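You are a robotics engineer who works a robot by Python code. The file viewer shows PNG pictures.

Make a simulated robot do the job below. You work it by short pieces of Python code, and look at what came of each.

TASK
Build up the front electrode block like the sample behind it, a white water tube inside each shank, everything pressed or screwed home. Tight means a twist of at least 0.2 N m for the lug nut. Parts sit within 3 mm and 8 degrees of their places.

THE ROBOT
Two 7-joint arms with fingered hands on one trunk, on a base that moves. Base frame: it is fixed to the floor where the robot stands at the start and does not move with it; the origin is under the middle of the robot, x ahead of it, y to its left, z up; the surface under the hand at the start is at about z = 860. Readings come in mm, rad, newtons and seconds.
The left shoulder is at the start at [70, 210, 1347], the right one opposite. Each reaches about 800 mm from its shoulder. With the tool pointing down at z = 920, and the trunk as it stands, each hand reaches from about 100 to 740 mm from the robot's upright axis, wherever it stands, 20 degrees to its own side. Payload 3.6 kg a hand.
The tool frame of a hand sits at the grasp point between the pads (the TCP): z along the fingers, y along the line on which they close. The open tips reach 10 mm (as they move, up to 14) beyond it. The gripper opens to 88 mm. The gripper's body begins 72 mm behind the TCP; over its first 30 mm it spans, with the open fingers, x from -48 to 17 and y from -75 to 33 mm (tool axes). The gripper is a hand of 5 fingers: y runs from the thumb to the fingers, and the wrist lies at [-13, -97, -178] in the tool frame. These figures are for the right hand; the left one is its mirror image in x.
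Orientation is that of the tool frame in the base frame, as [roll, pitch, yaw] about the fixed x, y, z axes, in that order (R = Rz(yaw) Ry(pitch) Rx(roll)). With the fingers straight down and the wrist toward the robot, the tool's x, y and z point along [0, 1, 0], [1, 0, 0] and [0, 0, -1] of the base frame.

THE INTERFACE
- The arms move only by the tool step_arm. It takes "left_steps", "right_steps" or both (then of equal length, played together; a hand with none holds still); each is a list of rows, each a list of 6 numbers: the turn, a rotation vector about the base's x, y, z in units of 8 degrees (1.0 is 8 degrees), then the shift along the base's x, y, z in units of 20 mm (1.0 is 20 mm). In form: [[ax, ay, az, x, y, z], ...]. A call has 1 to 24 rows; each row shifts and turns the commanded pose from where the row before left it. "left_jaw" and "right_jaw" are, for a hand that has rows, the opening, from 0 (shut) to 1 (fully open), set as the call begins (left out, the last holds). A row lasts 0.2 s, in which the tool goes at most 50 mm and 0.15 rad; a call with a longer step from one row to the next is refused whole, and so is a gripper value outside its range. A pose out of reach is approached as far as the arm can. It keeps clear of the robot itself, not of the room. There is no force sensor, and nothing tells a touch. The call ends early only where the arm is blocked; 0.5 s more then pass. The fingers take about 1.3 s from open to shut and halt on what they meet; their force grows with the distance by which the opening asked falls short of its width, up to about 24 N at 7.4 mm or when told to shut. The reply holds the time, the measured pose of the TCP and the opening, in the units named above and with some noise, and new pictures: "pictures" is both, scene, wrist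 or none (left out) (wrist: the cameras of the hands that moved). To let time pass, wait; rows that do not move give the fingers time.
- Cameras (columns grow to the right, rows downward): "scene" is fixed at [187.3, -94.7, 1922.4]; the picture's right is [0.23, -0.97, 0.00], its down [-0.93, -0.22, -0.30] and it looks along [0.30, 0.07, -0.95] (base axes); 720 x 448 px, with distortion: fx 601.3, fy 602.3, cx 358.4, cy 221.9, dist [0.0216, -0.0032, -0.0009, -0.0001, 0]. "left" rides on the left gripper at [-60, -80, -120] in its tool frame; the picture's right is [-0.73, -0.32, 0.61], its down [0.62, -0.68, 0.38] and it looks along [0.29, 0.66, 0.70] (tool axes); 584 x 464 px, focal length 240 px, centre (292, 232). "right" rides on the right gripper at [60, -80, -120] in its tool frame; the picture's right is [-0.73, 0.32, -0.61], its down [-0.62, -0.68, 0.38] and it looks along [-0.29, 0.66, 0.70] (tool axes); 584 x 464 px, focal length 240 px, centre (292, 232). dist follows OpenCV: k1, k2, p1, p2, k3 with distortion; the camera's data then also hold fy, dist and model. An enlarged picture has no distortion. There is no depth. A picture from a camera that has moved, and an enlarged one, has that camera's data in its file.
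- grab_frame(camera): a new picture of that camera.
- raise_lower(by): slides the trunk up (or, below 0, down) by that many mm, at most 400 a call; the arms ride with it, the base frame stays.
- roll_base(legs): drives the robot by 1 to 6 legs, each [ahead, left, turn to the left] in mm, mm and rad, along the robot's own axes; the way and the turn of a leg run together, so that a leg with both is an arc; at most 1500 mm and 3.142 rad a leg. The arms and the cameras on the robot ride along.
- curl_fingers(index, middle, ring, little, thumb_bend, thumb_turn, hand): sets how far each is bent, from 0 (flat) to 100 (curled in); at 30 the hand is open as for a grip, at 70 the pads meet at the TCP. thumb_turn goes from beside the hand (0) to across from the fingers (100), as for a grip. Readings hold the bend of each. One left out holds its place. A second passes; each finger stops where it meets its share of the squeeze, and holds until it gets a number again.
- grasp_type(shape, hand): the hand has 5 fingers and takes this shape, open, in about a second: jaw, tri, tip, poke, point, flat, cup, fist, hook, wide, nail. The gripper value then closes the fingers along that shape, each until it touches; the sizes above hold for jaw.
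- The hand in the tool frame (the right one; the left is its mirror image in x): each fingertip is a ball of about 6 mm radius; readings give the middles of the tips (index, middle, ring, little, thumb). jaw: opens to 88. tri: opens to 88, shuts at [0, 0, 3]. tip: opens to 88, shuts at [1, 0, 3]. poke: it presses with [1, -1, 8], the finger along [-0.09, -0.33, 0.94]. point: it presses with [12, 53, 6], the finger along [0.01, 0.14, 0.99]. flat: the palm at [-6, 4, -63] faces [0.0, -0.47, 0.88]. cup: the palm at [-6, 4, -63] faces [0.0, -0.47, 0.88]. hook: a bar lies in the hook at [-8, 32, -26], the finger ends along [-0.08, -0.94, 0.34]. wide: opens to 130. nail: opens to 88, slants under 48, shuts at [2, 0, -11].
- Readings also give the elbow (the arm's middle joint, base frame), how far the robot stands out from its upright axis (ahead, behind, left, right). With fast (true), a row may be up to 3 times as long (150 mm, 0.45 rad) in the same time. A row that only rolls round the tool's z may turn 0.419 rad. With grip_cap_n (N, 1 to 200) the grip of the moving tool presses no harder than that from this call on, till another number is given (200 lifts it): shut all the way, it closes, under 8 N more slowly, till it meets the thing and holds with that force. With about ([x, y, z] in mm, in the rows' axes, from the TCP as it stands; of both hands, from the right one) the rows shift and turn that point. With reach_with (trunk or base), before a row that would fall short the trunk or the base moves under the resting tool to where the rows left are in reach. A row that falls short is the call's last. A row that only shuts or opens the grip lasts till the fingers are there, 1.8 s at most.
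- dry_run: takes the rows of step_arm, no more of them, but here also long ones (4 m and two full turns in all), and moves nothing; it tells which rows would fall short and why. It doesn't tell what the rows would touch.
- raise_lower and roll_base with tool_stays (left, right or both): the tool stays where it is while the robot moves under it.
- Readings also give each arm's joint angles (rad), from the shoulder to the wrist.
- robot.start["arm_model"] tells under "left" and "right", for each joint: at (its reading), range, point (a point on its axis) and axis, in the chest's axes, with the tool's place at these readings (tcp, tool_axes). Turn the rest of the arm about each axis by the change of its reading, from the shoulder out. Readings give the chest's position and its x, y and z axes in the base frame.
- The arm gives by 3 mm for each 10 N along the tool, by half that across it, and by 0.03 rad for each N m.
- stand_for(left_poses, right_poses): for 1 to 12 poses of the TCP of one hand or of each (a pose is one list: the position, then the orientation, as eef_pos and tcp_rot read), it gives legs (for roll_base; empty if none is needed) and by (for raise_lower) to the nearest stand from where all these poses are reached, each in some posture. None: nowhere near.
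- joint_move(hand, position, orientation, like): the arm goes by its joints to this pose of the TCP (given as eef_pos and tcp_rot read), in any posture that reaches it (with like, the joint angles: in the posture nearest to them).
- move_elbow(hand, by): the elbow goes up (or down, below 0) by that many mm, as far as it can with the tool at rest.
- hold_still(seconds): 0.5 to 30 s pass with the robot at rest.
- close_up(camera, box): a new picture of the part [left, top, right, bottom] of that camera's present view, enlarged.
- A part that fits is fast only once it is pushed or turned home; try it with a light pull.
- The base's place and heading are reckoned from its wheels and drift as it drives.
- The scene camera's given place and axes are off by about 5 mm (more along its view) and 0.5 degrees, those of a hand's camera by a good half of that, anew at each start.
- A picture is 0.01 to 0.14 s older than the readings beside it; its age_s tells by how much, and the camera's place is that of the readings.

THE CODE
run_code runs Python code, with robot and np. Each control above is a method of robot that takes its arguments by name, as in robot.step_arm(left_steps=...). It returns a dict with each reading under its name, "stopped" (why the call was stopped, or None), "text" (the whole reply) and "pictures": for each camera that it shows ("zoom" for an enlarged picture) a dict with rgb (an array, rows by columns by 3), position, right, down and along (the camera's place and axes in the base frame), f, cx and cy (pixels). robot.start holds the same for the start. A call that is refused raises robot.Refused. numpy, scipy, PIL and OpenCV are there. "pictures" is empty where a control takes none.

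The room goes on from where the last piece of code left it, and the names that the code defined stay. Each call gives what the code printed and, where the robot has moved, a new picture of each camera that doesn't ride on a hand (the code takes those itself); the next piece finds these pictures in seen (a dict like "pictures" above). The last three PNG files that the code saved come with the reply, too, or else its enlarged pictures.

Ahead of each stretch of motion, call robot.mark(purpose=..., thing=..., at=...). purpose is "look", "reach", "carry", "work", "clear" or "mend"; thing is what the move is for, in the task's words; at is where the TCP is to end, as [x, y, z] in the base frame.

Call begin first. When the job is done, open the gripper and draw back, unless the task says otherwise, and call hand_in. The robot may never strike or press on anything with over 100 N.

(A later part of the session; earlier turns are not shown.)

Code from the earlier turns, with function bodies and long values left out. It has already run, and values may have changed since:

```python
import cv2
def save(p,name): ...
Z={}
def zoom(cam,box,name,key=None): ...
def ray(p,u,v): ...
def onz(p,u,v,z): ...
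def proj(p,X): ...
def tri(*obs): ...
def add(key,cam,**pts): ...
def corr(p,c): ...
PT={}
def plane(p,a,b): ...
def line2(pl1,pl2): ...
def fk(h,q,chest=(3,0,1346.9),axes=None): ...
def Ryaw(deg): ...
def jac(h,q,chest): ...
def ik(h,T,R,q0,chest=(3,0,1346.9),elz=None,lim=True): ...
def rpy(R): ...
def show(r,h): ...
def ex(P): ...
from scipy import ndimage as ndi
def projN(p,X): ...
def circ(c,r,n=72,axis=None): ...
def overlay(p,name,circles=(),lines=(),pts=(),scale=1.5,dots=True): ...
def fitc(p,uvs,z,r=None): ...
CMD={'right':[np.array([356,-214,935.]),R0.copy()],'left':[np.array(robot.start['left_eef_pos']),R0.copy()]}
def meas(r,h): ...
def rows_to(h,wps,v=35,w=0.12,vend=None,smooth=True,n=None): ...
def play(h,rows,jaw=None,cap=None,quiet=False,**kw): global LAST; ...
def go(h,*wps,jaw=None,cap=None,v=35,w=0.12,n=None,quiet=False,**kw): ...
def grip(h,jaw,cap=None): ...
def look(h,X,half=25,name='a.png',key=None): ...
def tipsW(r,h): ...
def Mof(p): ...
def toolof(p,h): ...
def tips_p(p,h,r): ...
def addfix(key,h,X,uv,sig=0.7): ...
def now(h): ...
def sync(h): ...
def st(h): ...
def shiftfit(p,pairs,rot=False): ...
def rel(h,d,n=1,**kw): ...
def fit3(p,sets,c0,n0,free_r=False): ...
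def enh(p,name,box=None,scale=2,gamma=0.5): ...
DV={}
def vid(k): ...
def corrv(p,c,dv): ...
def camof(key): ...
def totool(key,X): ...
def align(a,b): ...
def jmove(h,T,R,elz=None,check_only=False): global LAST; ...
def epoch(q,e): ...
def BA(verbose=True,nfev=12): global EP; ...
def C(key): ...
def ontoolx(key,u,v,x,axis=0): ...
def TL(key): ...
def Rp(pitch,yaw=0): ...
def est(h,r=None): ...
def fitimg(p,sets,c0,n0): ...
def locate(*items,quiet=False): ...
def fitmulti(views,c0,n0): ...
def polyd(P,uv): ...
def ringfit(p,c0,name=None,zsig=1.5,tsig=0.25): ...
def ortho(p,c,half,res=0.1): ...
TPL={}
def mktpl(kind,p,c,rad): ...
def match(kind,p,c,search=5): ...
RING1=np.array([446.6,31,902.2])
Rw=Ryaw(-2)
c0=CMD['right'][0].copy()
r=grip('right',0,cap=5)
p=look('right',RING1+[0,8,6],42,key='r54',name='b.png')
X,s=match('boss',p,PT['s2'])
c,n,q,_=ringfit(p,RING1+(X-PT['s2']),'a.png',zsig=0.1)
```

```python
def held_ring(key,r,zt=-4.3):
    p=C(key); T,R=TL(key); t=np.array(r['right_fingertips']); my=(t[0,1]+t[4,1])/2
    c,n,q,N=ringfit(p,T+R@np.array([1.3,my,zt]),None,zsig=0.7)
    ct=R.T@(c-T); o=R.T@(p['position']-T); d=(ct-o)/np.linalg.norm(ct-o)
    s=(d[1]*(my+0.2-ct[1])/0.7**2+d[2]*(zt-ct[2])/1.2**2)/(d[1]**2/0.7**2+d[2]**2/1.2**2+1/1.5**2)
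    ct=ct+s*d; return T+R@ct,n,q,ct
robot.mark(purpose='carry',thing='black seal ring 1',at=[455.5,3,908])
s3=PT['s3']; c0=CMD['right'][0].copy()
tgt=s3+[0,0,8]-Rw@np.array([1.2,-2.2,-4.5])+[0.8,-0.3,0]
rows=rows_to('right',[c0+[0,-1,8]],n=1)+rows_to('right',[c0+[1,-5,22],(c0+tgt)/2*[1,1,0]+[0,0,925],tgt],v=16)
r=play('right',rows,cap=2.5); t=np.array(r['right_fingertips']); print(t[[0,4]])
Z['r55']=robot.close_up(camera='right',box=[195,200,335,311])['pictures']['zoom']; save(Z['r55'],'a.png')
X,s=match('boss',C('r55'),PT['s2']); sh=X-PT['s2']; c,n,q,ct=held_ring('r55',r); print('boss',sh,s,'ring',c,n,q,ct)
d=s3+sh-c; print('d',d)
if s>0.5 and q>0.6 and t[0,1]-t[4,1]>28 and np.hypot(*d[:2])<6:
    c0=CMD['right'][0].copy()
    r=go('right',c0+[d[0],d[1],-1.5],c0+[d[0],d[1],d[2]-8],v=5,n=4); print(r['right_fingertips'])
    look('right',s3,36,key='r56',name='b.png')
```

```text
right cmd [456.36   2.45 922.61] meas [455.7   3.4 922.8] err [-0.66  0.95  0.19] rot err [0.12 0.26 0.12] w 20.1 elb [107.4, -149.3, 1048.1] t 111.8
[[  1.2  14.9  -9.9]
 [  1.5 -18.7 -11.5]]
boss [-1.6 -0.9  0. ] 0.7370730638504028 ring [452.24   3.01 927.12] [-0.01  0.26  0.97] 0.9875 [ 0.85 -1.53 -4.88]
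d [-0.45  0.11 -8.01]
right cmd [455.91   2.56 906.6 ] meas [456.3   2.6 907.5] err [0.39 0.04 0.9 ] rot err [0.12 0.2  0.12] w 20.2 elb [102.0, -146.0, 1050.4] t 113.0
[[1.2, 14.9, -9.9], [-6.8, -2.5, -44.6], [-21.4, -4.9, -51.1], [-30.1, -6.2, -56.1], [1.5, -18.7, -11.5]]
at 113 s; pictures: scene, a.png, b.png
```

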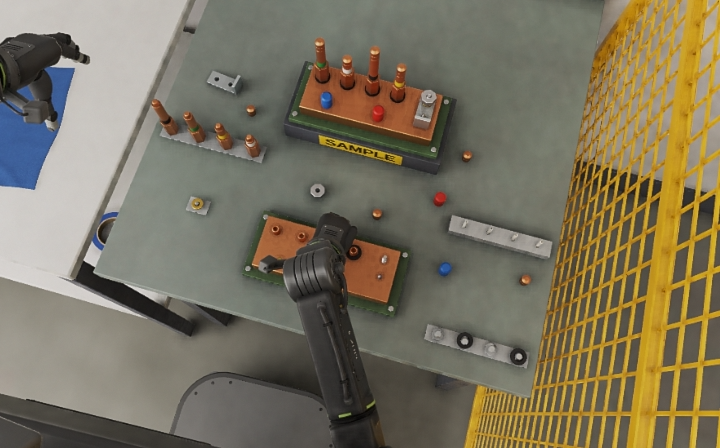

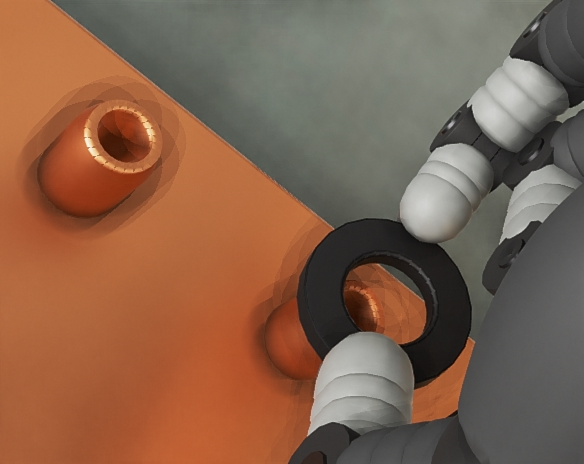

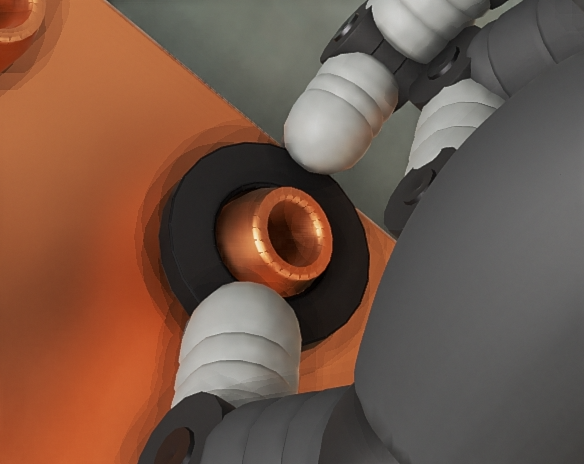

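```python
r=rel('right',(0,0,-6),n=2,quiet=True)
robot.mark(purpose='clear',thing='black seal ring 1',at=[455,2,930])
r=grip('right',0.43)
look('right',PT['s3']+[0,0,-8],36,key='r57',name='a.png')
RG=np.array([*PT['rp2'][:2],PT['rp2'][2]-4.6])
c0=CMD['right'][0].copy()
rows=rows_to('right',[c0+[0,0,26],((420,-75,938),Ryaw(-4)),((365,-200,915),Ryaw(-8)),((RG[0]+1,RG[1]-1,886),Ryaw(-10)),((RG[0]+1,RG[1]-1,878),Ryaw(-10))],v=40)
robot.mark(purpose='reach',thing='black seal ring 2',at=[RG[0]+1,RG[1]-1,RG[2]-6.5])
r=play('right',rows); st('right'); print(r['right_fingertips'],r['stands out'])
p=look('right',RG+[0,0,4],36,key='r58',name='b.png')
zoom('right',[130,30,330,290],'c.png','r58_b')
```

```text
right cmd [455.91   2.56 900.6 ] meas [456.9   1.2 900.3] err [ 0.99 -1.36 -0.3 ] rot err [0.12 0.2  0.12] w 37.3 elb [104.6, -146.9, 1049.3] t 115.5
  tips [[1.1, 24.8, -10.0], [-7.5, -3.8, -39.5], [-21.3, -5.4, -47.2], [-29.7, -6.8, -53.0], [1.6, -25.6, -11.6]]
right cmd [ 351.01 -263.41  878.  ] meas [ 351.8 -264.3  879.2] err [ 0.79 -0.89  1.2 ] rot err [-0.31  0.21 -0.19] w 37.5 elb [-25.4, -286.7, 1134.9] t 118.6
  actual [ 352.43 -263.92  877.86] off [ 1.43 -0.51 -0.14] rot [-0.24  0.04 -0.2 ]
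[[1.1, 24.8, -10.0], [-7.5, -3.8, -39.5], [-21.3, -5.4, -47.2], [-29.9, -7.4, -52.0], [1.6, -25.6, -11.6]] [560.0, 267.0, 487.0, 487.0]
at 119 s; pictures: scene, a.png, b.png, c.png
```

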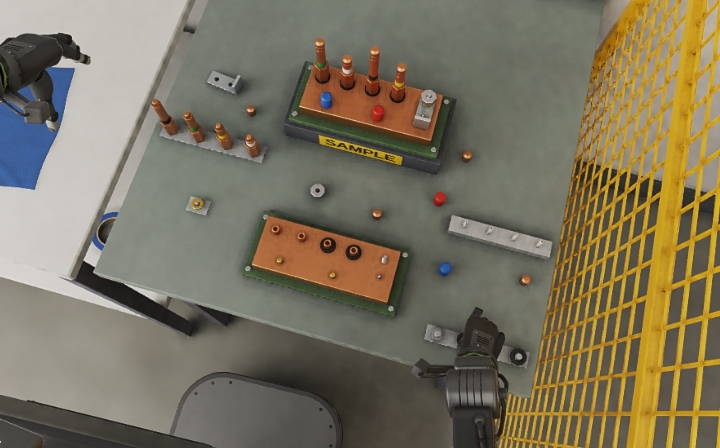

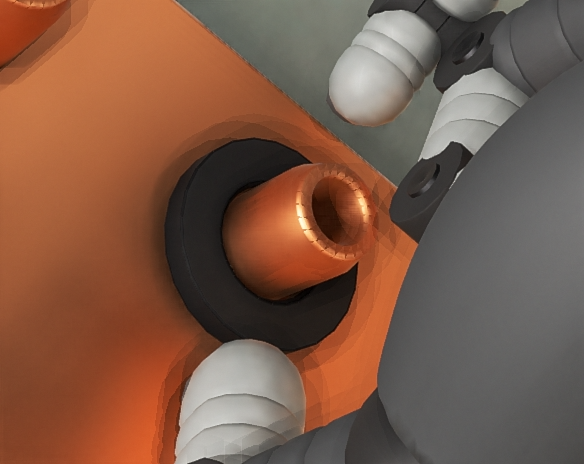

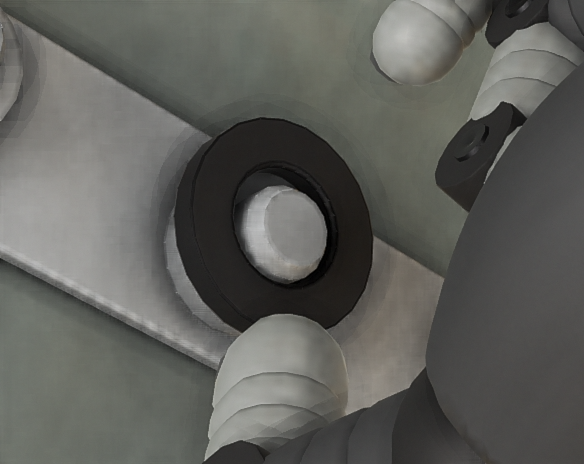

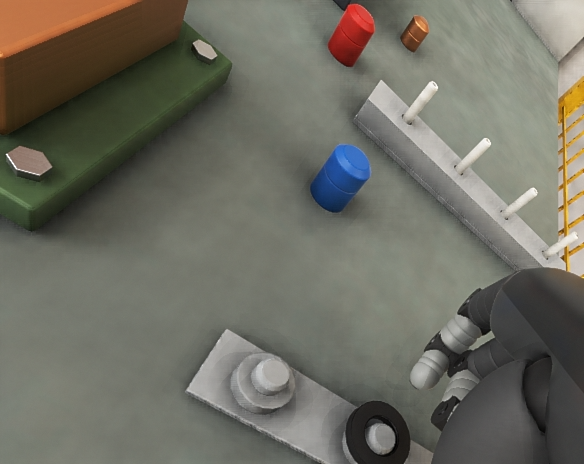

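```python
locate(('r58_b',dict(bFR=(29,160),bBR=(205,49),blue=(353,158),red=(362,15),t1=(434,85),t2=(487,141),t3=(534,191),rs1=(226,329),rs2=(185,392),rp1=(273,373))),('r58',dict(rp2=(297,226))))
pts=[(265,117),(325,138),(365,195),(371,260),(345,317),(215,138),(193,190),(200,255),(228,302)]
c,e=fitc(C('r58'),pts,RG[2]+2); print(c,e,totool('r58',[c[0],c[1],RG[2]]))
overlay(C('r58'),'a.png',circles=[((c[0],c[1],RG[2]+2),13.85),((c[0],c[1],RG[2]-2),13.85)])
```

```text
view shift [-0.27 -0.75 -0.28] max res 2.2 TCP [ 352.17 -264.67  877.59]
[ 351.41 -262.53   13.85] 0.24941721024685215 [ 1.99 -1.12  4.05]
at 119 s; pictures: a.png
```

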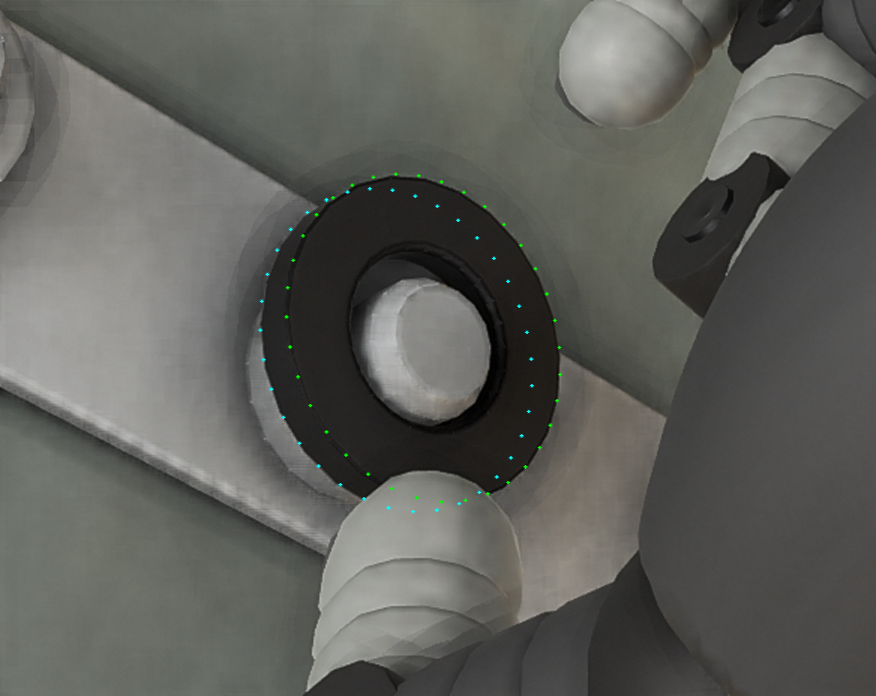

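```python
def dtool(h,d): return CMD[h][1]@np.array(d,float)
c0=CMD['right'][0].copy(); d=dtool('right',(0.8,0.3,0))
r=go('right',c0+d+[0,0,-4],c0+d+[0,0,-10.7],v=5,n=3); st('right')
look('right',RG,32,key='r59',name='a.png')
r=grip('right',0,cap=3)
p=look('right',RG,32,key='r60',name='b.png')
```

```text
right cmd [ 351.44 -262.67  867.3 ] meas [ 353.8 -261.8  869.1] err [2.36 0.87 1.8 ] rot err [-0.31  0.21 -0.19] w 37.5 elb [-24.0, -281.4, 1134.0] t 119.4
  actual [ 352.52 -264.33  868.39] off [ 1.08 -1.66  1.09] rot [-0.22  0.16 -0.25]
right cmd [ 351.44 -262.67  867.3 ] meas [ 353.5 -261.7  868.9] err [2.06 0.97 1.6 ] rot err [-0.31  0.21 -0.19] w 20.9 elb [-24.0, -281.4, 1134.0] t 120.9
  tips [[2.5, 14.9, -9.9], [-6.3, -3.2, -42.9], [-20.8, -6.5, -48.3], [-31.0, -7.0, -53.6], [2.1, -18.1, -11.8]]
at 121 s; pictures: scene, a.png, b.png
```

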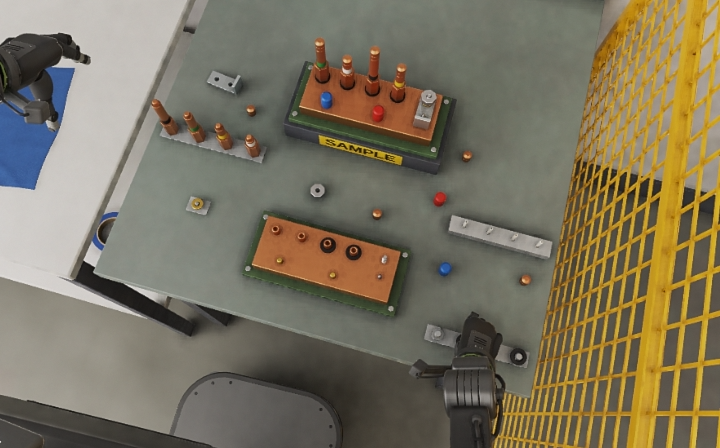

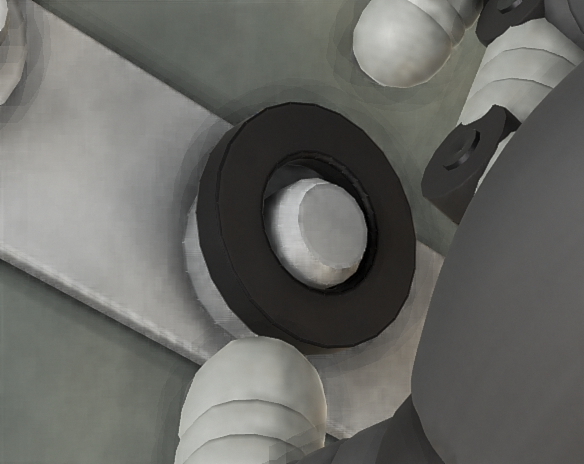

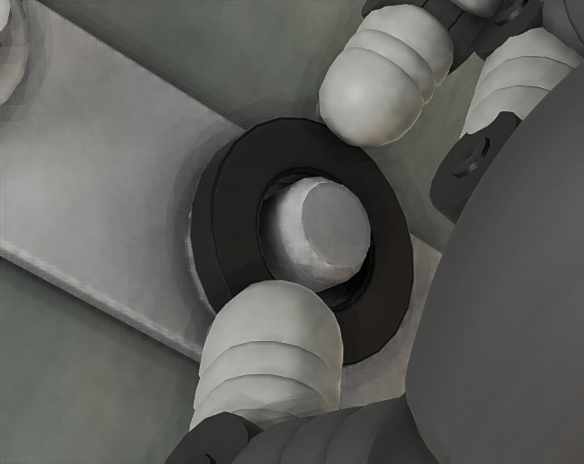

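```python
pts=[(295,117),(235,145),(214,200),(222,260),(385,178),(412,250),(405,315),(378,352)]
c,n,e=fit3(C('r60'),[(pts,13.85,0)],(351,-262,875.6),(0,0,1)); print(totool('r60',c),n,e)
for z in (874.6,875.6,876.6):
    c,e=fitc(C('r60'),pts,z); print(c,totool('r60',[c[0],c[1],z-2]))
robot.mark(purpose='carry',thing='black seal ring 2',at=[458,50,901])
r=rel('right',(0,0,9),n=2,cap=2.5); print(r['right_fingertips'])
p=look('right',RG+[0,0,8],32,key='r61',name='a.png')
```

```text
[ 0.11 -2.73 -7.78] [ 0.04 -0.02  1.  ] 0.07719880087153719
[ 350.22 -264.54   13.79] [-0.56 -1.95 -4.47]
[ 349.63 -263.91   13.68] [-0.04 -2.65 -5.48]
[ 349.04 -263.28   13.56] [ 0.47 -3.35 -6.48]
right cmd [ 351.44 -262.67  876.3 ] meas [ 351.7 -262.3  876.6] err [0.26 0.37 0.3 ] rot err [-0.31  0.21 -0.19] w 19.9 elb [-27.6, -284.2, 1134.6] t 121.8
[[2.5, 14.9, -9.9], [-7.3, -2.5, -43.0], [-21.0, -5.5, -51.3], [-29.3, -5.7, -55.5], [1.3, -18.8, -10.9]]
at 122 s; pictures: scene, a.png
```

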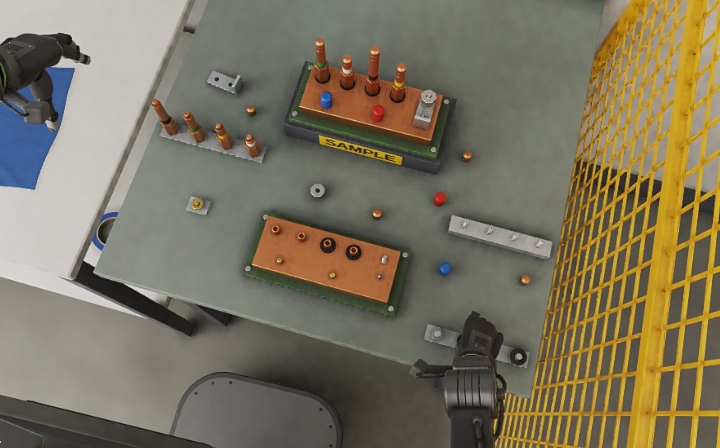

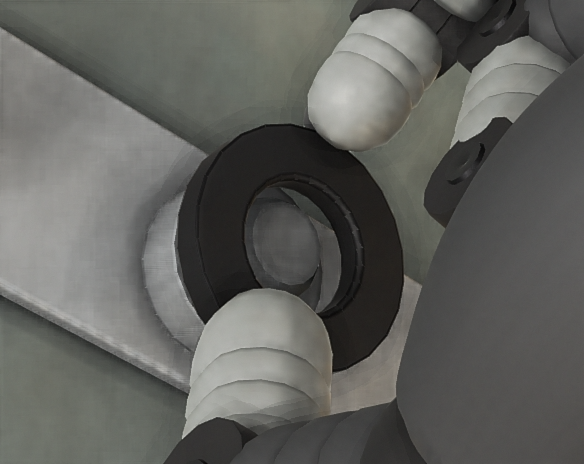

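```python
def place_ring(sock,ref,key,held,box=(195,200,335,311)):
    s=PT[sock]; Rw=Ryaw(-2); c0=CMD['right'][0].copy()
    tgt=s+[0,0,8.5]-Rw@np.array(held)+[0.3,0,0]
    rows=rows_to('right',[c0+[4,12,14],((395,-150,925),Ryaw(-7)),((430,-80,935),Ryaw(-4)),((tgt[0]-3,tgt[1]-25,931),Rw),(tgt,Rw)],v=42)
    r=play('right',rows,cap=1.8); t=np.array(r['right_fingertips']); print(t[[0,4]])
    Z[key]=robot.close_up(camera='right',box=list(box))['pictures']['zoom']; save(Z[key],'a.png')
    X,sc=match(ref[0],C(key),PT[ref[1]]); sh=X-PT[ref[1]]; c,n,q,ct=held_ring(key,r); print('ref',sh,sc,'ring',c,n,q,ct)
    d=s+sh-c; print('d',d)
    if sc>0.5 and q>0.6 and t[0,1]-t[4,1]>28 and np.hypot(*d[:2])<7:
        c0=CMD['right'][0].copy()
        r=go('right',c0+[d[0],d[1],-1.5],c0+[d[0],d[1],d[2]-13],v=5.5); print(r['right_fingertips'])
        look('right',s+[0,0,-5],36,key=key+'b',name='b.png')
place_ring('s2',('boss','s1'),'r62',(-0.5,-1.8,-4.5))
```

```text
right cmd [457.83  51.5  923.07] meas [459.   49.3 921. ] err [ 1.17 -2.2  -2.07] rot err [-0.23 -0.08 -0.11] w 20.3 elb [120.1, -118.0, 1044.4] t 125.1
[[  2.4  13.7 -10.9]
 [  1.3 -18.8 -10.9]]
ref [ 2.2 -1.6  0. ] 0.7564247846603394 ring [458.47  48.38 925.1 ] [-0.04  0.22  0.97] 0.9941520467836257 [-0.18 -2.08 -4.56]
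d [-0.56  1.08 -6.03]
right cmd [457.27  52.58 904.04] meas [457.7  52.7 902.9] err [ 0.43  0.12 -1.14] rot err [-0.23  0.04 -0.11] w 19.7 elb [114.8, -114.3, 1043.9] t 126.5
[[1.9, 14.5, -10.6], [-6.7, -3.3, -43.3], [-21.0, -5.2, -49.7], [-31.8, -6.4, -55.4], [0.7, -18.7, -11.8]]
at 127 s; pictures: scene, a.png, b.png
```

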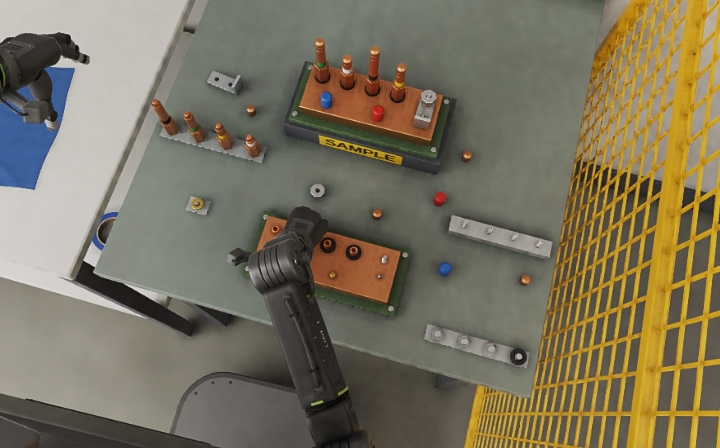

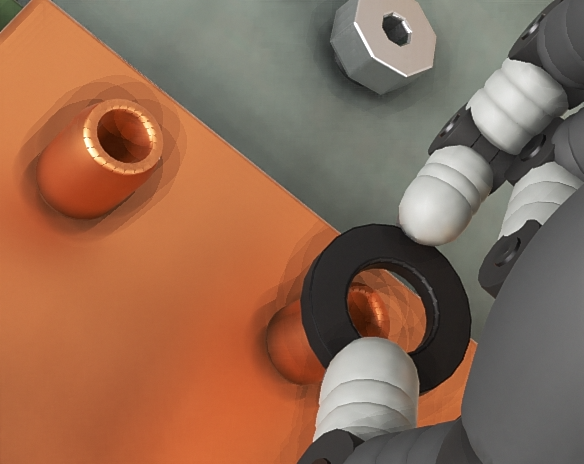

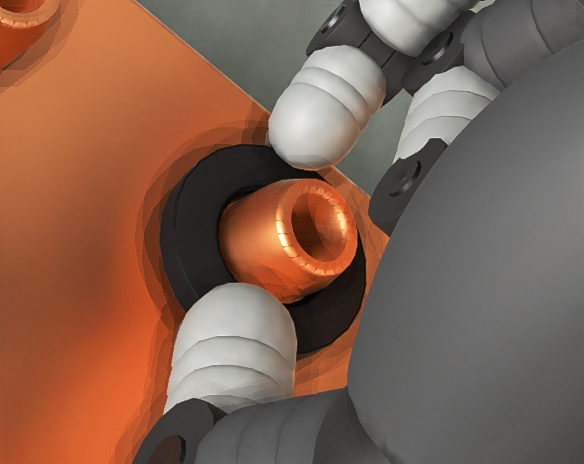

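```python
robot.mark(purpose='clear',thing='black seal ring 2',at=[457,52,930])
r=grip('right',0.43)
RG=np.array([*PT['rp4'][:2],PT['rp4'][2]-4.6])
c0=CMD['right'][0].copy()
robot.mark(purpose='reach',thing='black seal ring 4',at=[RG[0]+1,RG[1]-1,RG[2]-6.5])
r=go('right',c0+[0,0,25],((430,-60,938),Ryaw(-10)),((375,-230,920),Ryaw(-26)),((RG[0]+4,RG[1]+18,892),Ryaw(-35)),((RG[0]-0.5,RG[1]-0.5,885),Ryaw(-35)),((RG[0]-0.5,RG[1]-0.5,877),Ryaw(-35)),v=40); st('right'); print(r['right_fingertips'],r['stands out'])
p=look('right',RG+[0,0,4],36,key='r63',name='b.png')
zoom('right',[30,60,330,290],'c.png','r63_b')
```

```text
right cmd [457.27  52.58 904.04] meas [456.9  51.6 902.6] err [-0.37 -0.98 -1.44] rot err [-0.23  0.04 -0.11] w 38.9 elb [114.8, -114.3, 1043.9] t 127.5
  tips [[1.1, 25.5, -9.9], [-7.1, -2.8, -39.9], [-21.3, -5.7, -47.3], [-31.0, -6.7, -52.5], [1.5, -24.8, -12.2]]
right cmd [ 345.18 -356.82  877.  ] meas [ 347.6 -357.3  877.7] err [ 2.42 -0.48  0.7 ] rot err [-0.23 -0.02  0.06] w 38.9 elb [-25.2, -268.3, 1119.7] t 131.2
  actual [ 347.   -358.18  875.81] off [ 1.82 -1.36 -1.19] rot [-0.06 -0.01  0.16]
[[1.1, 25.5, -9.9], [-7.1, -2.8, -39.9], [-21.0, -5.7, -46.7], [-31.0, -6.7, -52.5], [1.5, -24.8, -12.2]] [560.0, 267.0, 487.0, 540.0]
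at 131 s; pictures: scene, b.png, c.png
```

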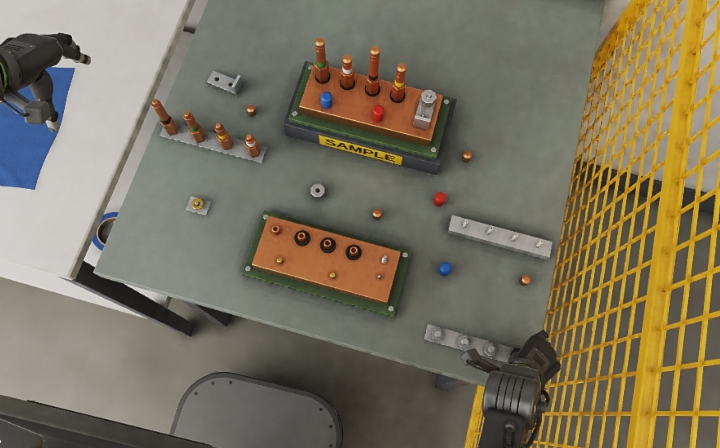

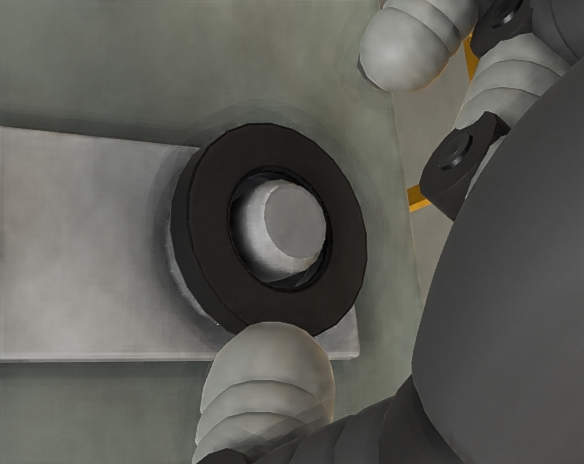

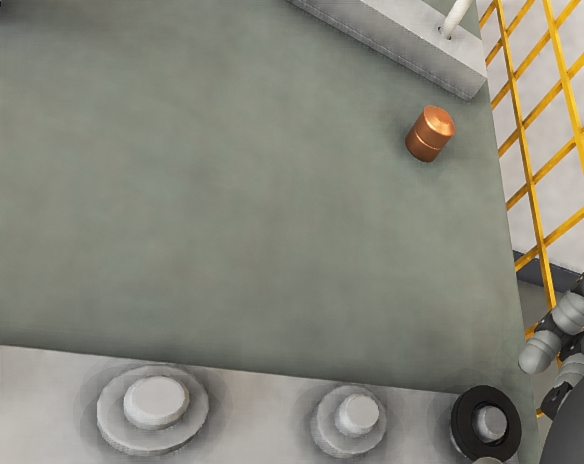

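```python
locate(('r63_b',dict(rp2=(158,398),rp3=(361,412),cap4=(441,117))),('r63',dict(rp4=(295,220),rs4=(359,358))))
pts=[(262,123),(320,145),(358,195),(367,255),(345,315),(210,143),(189,195),(196,255),(225,305)]
c,e=fitc(C('r63'),pts,RG[2]+2); ct=totool('r63',[c[0],c[1],RG[2]]); print(c,e,ct)
d=dtool('right',ct-np.array([1.4,-1.5,-6.6])); print(d)
c0=CMD['right'][0].copy()
r=go('right',c0+d*[1,1,0.4],c0+d,v=5,n=3); st('right')
r=grip('right',0,cap=3)
p=look('right',RG,32,key='r64',name='b.png')
```

```text
view shift [-1.4   0.06  0.49] max res 2.1 TCP [ 345.6  -358.12  876.3 ]
[ 345.97 -356.37   13.83] 0.2282853073831177 [ 1.65 -0.69  2.78]
[ 0.81 -0.25 -9.38]
right cmd [ 345.99 -357.07  867.62] meas [ 345.7 -359.4  867.5] err [-0.29 -2.33 -0.12] rot err [-0.23 -0.02  0.06] w 38.9 elb [-21.1, -265.0, 1115.4] t 132.3
  actual [ 346.02 -359.04  865.34] off [ 0.03 -1.97 -2.27] rot [-0.14 -0.02 -0.03]
right cmd [ 345.99 -357.07  867.62] meas [ 346.1 -358.1  867.4] err [ 0.11 -1.03 -0.22] rot err [-0.23 -0.02  0.06] w 19.8 elb [-22.0, -265.1, 1117.2] t 134.1
  tips [[2.3, 15.1, -9.7], [-6.5, -2.2, -43.5], [-20.8, -5.1, -50.3], [-30.2, -6.0, -55.4], [1.6, -19.0, -11.5]]
at 134 s; pictures: scene, b.png
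```

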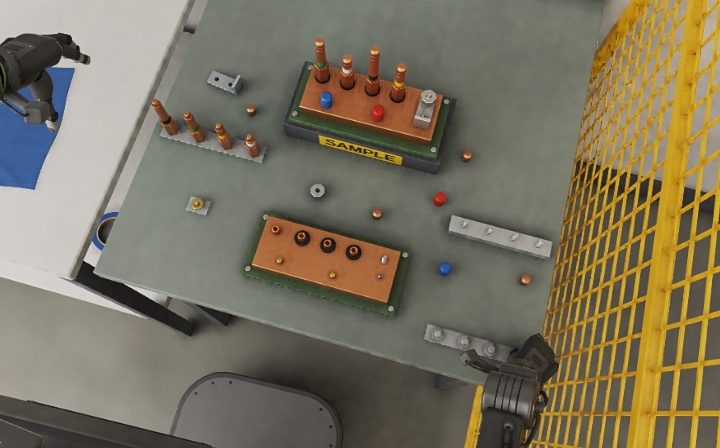

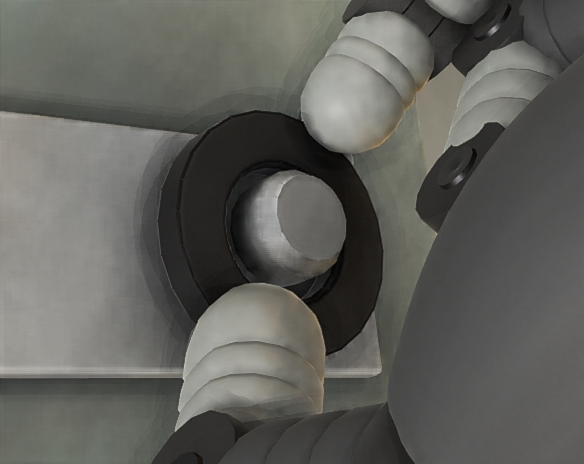

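```python
mktpl('peg',C('r22_b'),onz(C('r22_b'),59,303,PT['pB'][2]),5.4)
for k,n in (('r53_b','pR'),('r53_b','pB'),('r51_b','pR'),('r48_b','pR')):
    X,s=match('peg',C(k),PT[n]); print(k,n,X-PT[n],round(s,2))
robot.mark(purpose='carry',thing='black seal ring 4',at=[460,98,901])
def place_ring(sock,ref,key,held,box):
    s=PT[sock]; Rw=Ryaw(-2); c0=CMD['right'][0].copy()
    tgt=s+[0,0,9.5]-Rw@np.array(held)+[0.3,0,0]
    rows=rows_to('right',[c0+[0,0,9]],n=2)+rows_to('right',[c0+[6,14,24],((395,-170,925),Ryaw(-20)),((430,-70,935),Ryaw(-10)),((tgt[0]-3,tgt[1]-25,931),Rw),(tgt,Rw)],v=42)
    r=play('right',rows,cap=2); t=np.array(r['right_fingertips']); print(t[[0,4]])
    Z[key]=robot.close_up(camera='right',box=[225,225,345,320])['pictures']['zoom']; save(Z[key],'a.png')
    Z[key+'p']=robot.close_up(camera='right',box=list(box))['pictures']['zoom']; save(Z[key+'p'],'c.png')
    X,sc=match(ref[0],C(key+'p'),PT[ref[1]]); sh=X-PT[ref[1]]; c,n,q,ct=held_ring(key,r); print('ref',sh,sc,'ring',c,n,q,ct,vid(key),vid(key+'p'))
    d=s+sh-c; print('d',d)
    if sc>0.45 and q>0.6 and t[0,1]-t[4,1]>28 and np.hypot(*d[:2])<4 and np.hypot(*sh[:2])<3:
        c0=CMD['right'][0].copy()
        r=go('right',c0+[d[0],d[1],-1.5],c0+[d[0],d[1],d[2]-13],v=5.5); print(r['right_fingertips'])
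        look('right',s+[0,0,-5],36,key=key+'b',name='b.png')
place_ring('s1',('peg','pB'),'r65',(1.0,-1.8,-4.5),(215,330,315,410))
```

```text
r53_b pR [0.1 0.2 0. ] 0.41
r53_b pB [ 0.1 -0.2  0. ] 0.73
r51_b pR [-0.3  0.5  0. ] 0.44
r48_b pR [-0.1  1.6  0. ] 0.41
right cmd [459.73  97.24 924.1 ] meas [461.6  96.2 923.8] err [ 1.87 -1.04 -0.3 ] rot err [-0.11  0.1   0.18] w 18.6 elb [128.4, -83.3, 1044.6] t 138.3
[[  1.9  13.4  -8.5]
 [  1.6 -19.  -11.5]]
ref [0.  0.5 0. ] 0.47380465269088745 ring [457.83  97.09 927.79] [0.03 0.2  0.98] 1.0 [ 1.58 -2.22 -4.46] (np.float64(382.1), np.float64(158.2), np.float64(1043.3)) (np.float64(382.1), np.float64(158.2), np.float64(1043.3))
d [-0.17  1.71 -8.69]
right cmd [459.56  98.95 902.41] meas [459.6  99.5 902.8] err [0.04 0.55 0.39] rot err [-0.11  0.1   0.18] w 18.6 elb [123.7, -83.3, 1042.2] t 140.0
[[1.5, 15.0, -8.4], [-6.5, -2.2, -43.5], [-20.8, -5.1, -50.3], [-30.8, -6.4, -55.4], [1.3, -19.2, -11.6]]
at 140 s; pictures: scene, a.png, c.png, b.png
```

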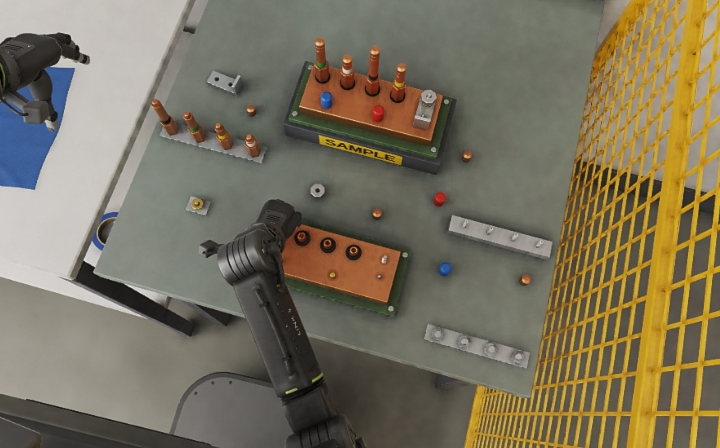

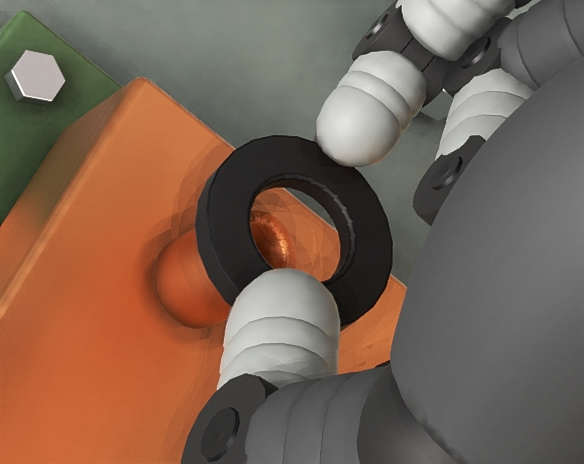

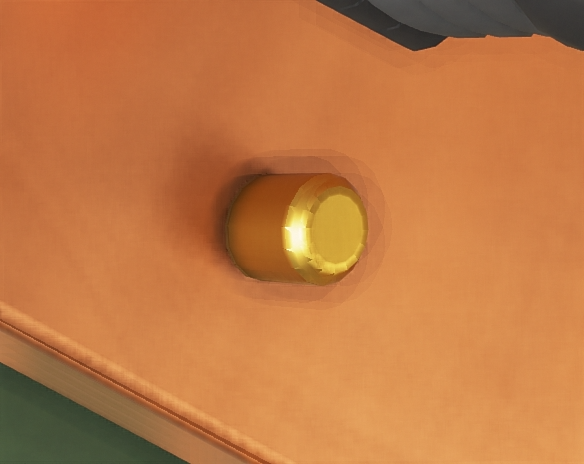

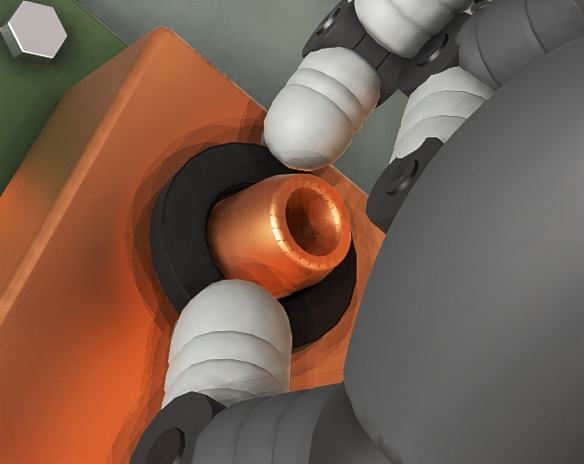

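```python
robot.mark(purpose='clear',thing='black seal ring 4',at=[459,99,930])
r=grip('right',0.43)
BL=PT['blue'].copy(); print(BL,PT['red'],PT['pB'],PT['pR'],PT['Sred'][2]-PT['ScFR'][2],PT['Sblue'][2]-PT['ScFR'][2])
c0=CMD['right'][0].copy()
robot.mark(purpose='reach',thing='blue cap',at=[BL[0],BL[1],BL[2]-7])
r=go('right',c0+[0,0,26],((462,20,940),Ryaw(-4)),((466,-120,940),Ryaw(-8)),((BL[0],BL[1],918),Ryaw(-10)),v=42)
r=robot.grasp_type(shape='tri',hand='right'); LAST=r; st('right')
p=look('right',BL+[0,0,-10],30,key='r66',name='a.png')
zoom('right',[20,100,290,400],'b.png','r66_b')
zoom('scene',[255,205,415,305],'c.png','s66')
```

```text
right cmd [459.56  98.95 902.41] meas [459.6  99.9 902.5] err [0.04 0.95 0.09] rot err [-0.11  0.1   0.18] w 38.0 elb [123.7, -83.3, 1042.2] t 141.3
  tips [[0.3, 25.3, -9.8], [-6.8, -2.7, -40.4], [-21.1, -6.1, -47.1], [-30.8, -7.0, -51.7], [0.6, -26.0, -10.4]]
[ 466.98 -206.17  888.38] [ 593.99 -171.73  888.24] [406.61  77.46 914.64] [402.79 -17.49 914.74] 26.656237954851463 27.633091813199485
right cmd [ 466.98 -206.17  918.  ] meas [ 467.4 -207.8  918.6] err [ 0.42 -1.63  0.6 ] rot err [0.19 0.12 0.1 ] w 38.3 elb [79.1, -250.6, 1086.9] t 143.7
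  actual [ 467.34 -209.    918.02] off [ 0.36 -2.82  0.02] rot [ 0.23  0.16 -0.  ]
at 145 s; pictures: scene, a.png, b.png, c.png
```

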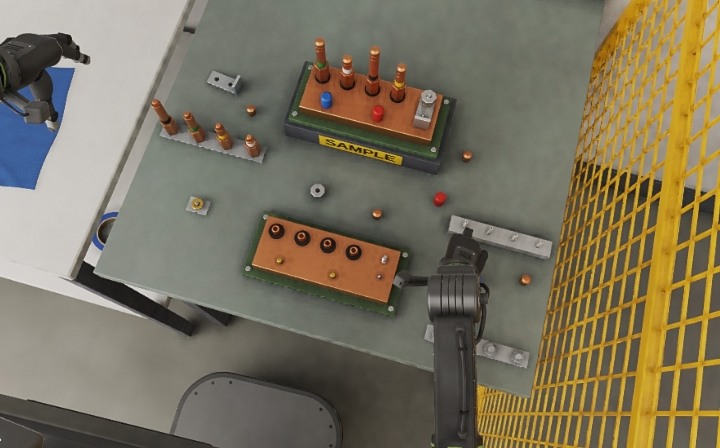

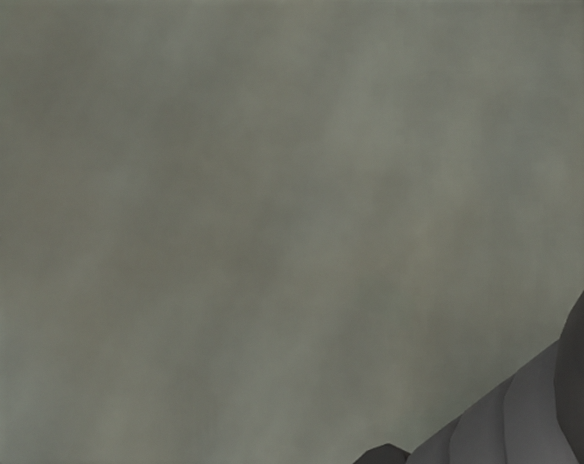

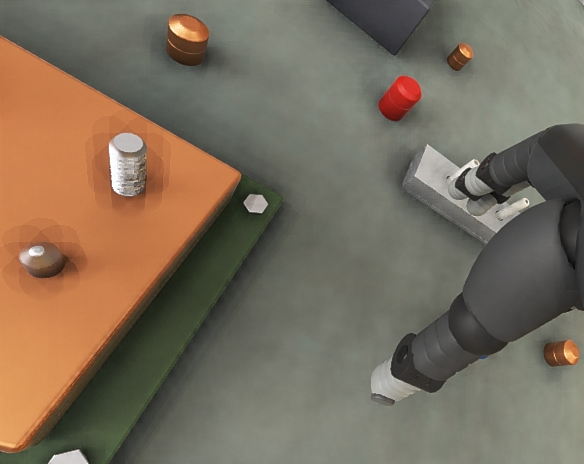

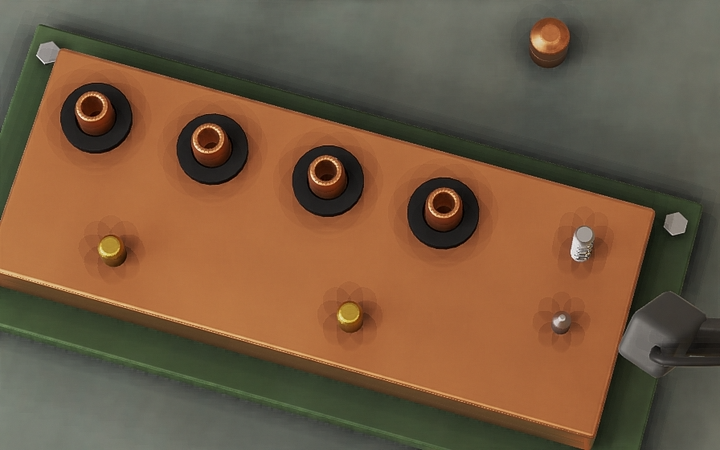

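```python
r=robot.grab_frame(camera='right'); Z['r67']=r['pictures']['right']; save(Z['r67'],'a.png')
p=C('r66_b'); print(onz(p,485,356,870),onz(p,485,356,861),proj(C('r67'),BL), proj(p,BL))
zoom('right',[270,290,370,380],'b.png','r67_b')
zoom('scene',[400,230,520,320],'c.png','s67')
```

```text
[ 456.96 -280.49  870.  ] [ 460.21 -287.99  861.  ] [259.28 282.33] [401.   282.04]
at 145 s; pictures: a.png, b.png, c.png
```

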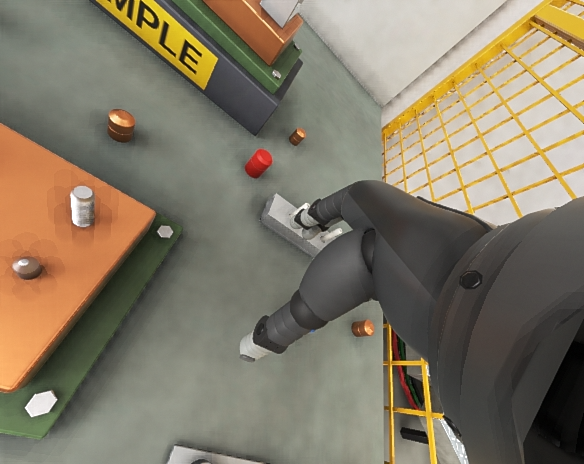

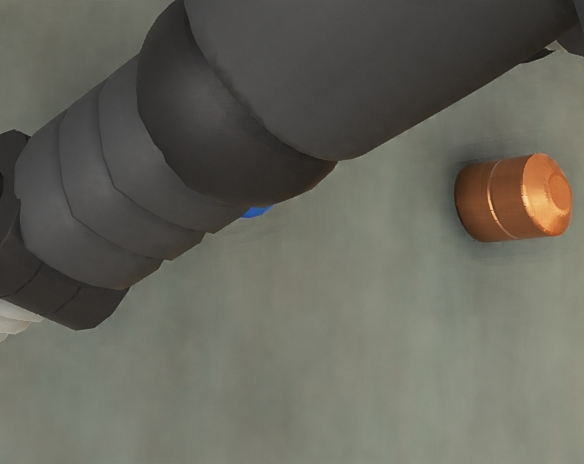

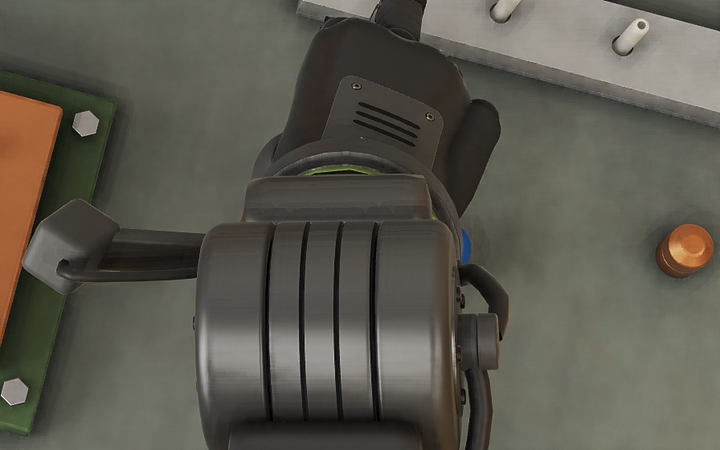

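```python
zoom('scene',[455,250,515,290],'a.png','s68')
p=C('s67')
for z in (865,875,885): print(z,onz(p,472,245,z),onz(C('r67_b'),256,217,z))
print(onz(p,690,243,880),PT['cap4'])
```

```text
865 [ 466.66 -275.81  865.  ] [ 456.89 -284.28  865.  ]
875 [ 464.05 -274.15  875.  ] [ 453.38 -275.96  875.  ]
885 [ 461.44 -272.49  885.  ] [ 449.88 -267.65  885.  ]
[ 481.17 -348.13  880.  ] [ 481.01 -348.01  880.53]
at 145 s; pictures: a.png
```

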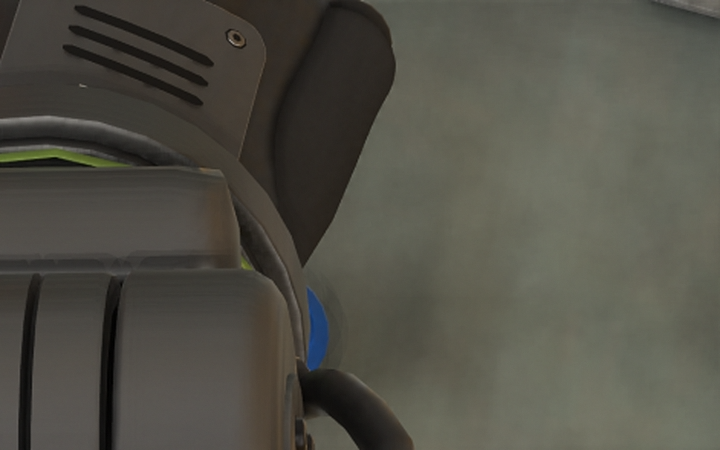

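```python
BL=np.array([459,-263.5,887.4])
robot.mark(purpose='reach',thing='blue cap',at=[BL[0],BL[1],881])
QC=align((0.04,-0.03,1),(0,0,1))
def Rtri(yaw,h='right'): return Ryaw(yaw)@(QC if h=='right' else np.diag([-1,1,1])@QC@np.diag([-1,1,1]))
r=go('right',((BL[0],BL[1]+1,908),Rtri(-12)),jaw=0.38,v=20); st('right'); print(r['right_fingertips'])
p=look('right',BL+[0,0,-6],34,key='r69',name='a.png')
zoom('right',[20,60,380,360],'b.png','r69_b')
```

```text
right cmd [ 459.  -262.5  908. ] meas [ 458.7 -263.4  908.1] err [-0.3 -0.9  0.1] rot err [-0.23  0.31  0.18] w 33.4 elb [63.9, -267.7, 1100.1] t 146.9
  actual [ 459.08 -265.28  907.02] off [ 0.08 -2.78 -0.98] rot [-0.15  0.28  0.14]
[[7.7, 24.0, 3.5], [-6.6, 23.1, 2.2], [-21.4, -6.4, -46.3], [-30.8, -7.0, -51.7], [0.0, -22.8, 3.4]]
at 147 s; pictures: scene, a.png, b.png
```

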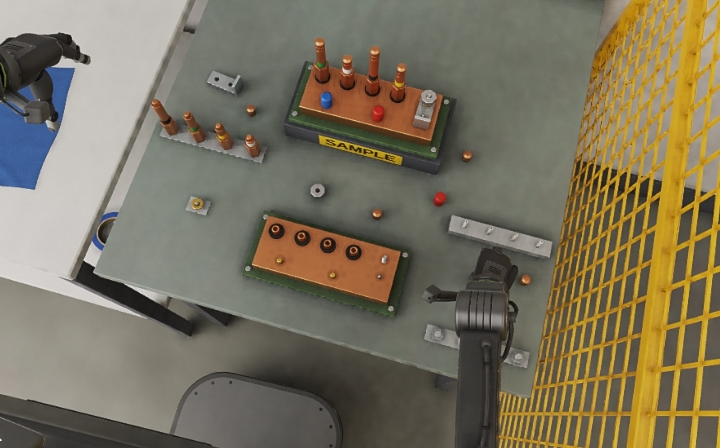

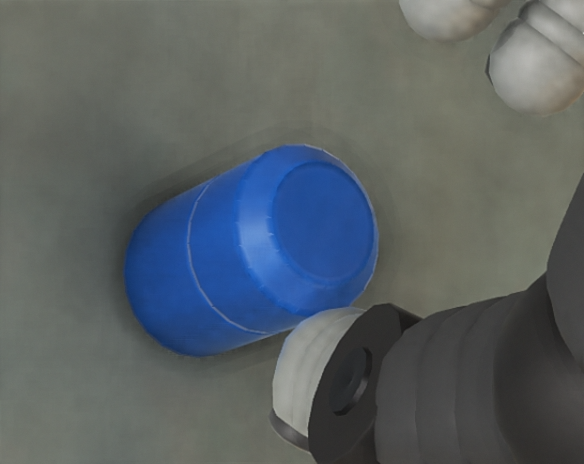

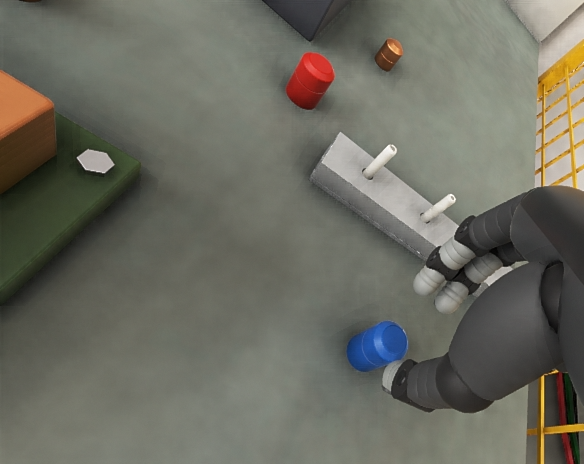

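```python
locate(('r69_b',dict(bBR=(95,161),red=(319,65),t1=(393,148),t2=(452,197),rk1=(339,131),cap3=(395,46))))
DV[vid('r69')]=DV[vid('r69_b')]
p=C('r69'); ZC=888.2
X=onz(p,323,222,ZC); print(X,totool('r69',X))
overlay(p,'a.png',circles=[(X,6.3),(X-[0,0,3],9),(X-[0,0,13.8],9),(X-[0,0,27.7],9)])
```

```text
view shift [-0.11  0.17  0.73] max res 1.1 TCP [ 458.98 -265.11  907.75]
[ 458.77 -263.36  888.2 ] [ 2.52 -1.07 19.44]
at 147 s; pictures: a.png
```

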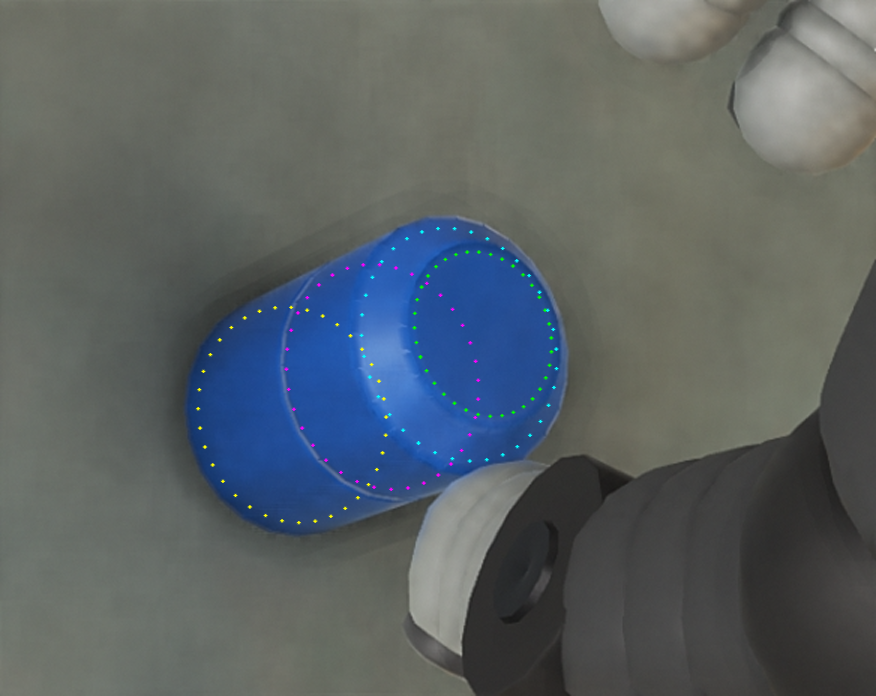

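```python
GT=np.array([0.2,0.0,3.0])
def goto_true(h,key,X,G,R=None,v=12,via=None,**kw):
    """move so that tool point G lands on base point X, using the true-minus-commanded offset seen in view key"""
    off=TL(key)[0]-CMD[h][0]; R=CMD[h][1] if R is None else R
    t=np.array(X)-R@np.array(G)-off
    w=[(t,R)] if via is None else [(t+via,R),(t,R)]
    return go(h,*w,v=v,**kw)
r=goto_true('right','r69',[X[0],X[1],879],GT,via=np.array([0,0,16]))
r=grip('right',0,cap=6); st('right')
p=look('right',[X[0],X[1],878],34,key='r70',name='a.png')
print(totool('r70',onz(p,330,200,ZC)))
```

```text
right cmd [ 458.69 -260.81  882.25] meas [ 458.3 -260.2  882.8] err [-0.39  0.61  0.55] rot err [-0.23  0.31  0.18] w 33.4 elb [63.2, -255.6, 1096.3] t 148.0
right cmd [ 458.69 -260.81  882.25] meas [ 458.4 -259.9  883.1] err [-0.29  0.91  0.85] rot err [-0.23  0.31  0.18] w 12.0 elb [63.2, -255.6, 1096.3] t 149.4
  tips [[8.2, 11.1, 2.7], [-6.6, 13.4, 4.6], [-20.4, -5.7, -46.9], [-30.2, -7.0, -53.3], [0.2, -14.1, 3.6]]
  actual [ 458.93 -261.5   880.7 ] off [ 0.25 -0.69 -1.55] rot [-0.15  0.29  0.12]
[ 1.05 -0.3  -7.56]
at 149 s; pictures: scene, a.png
```

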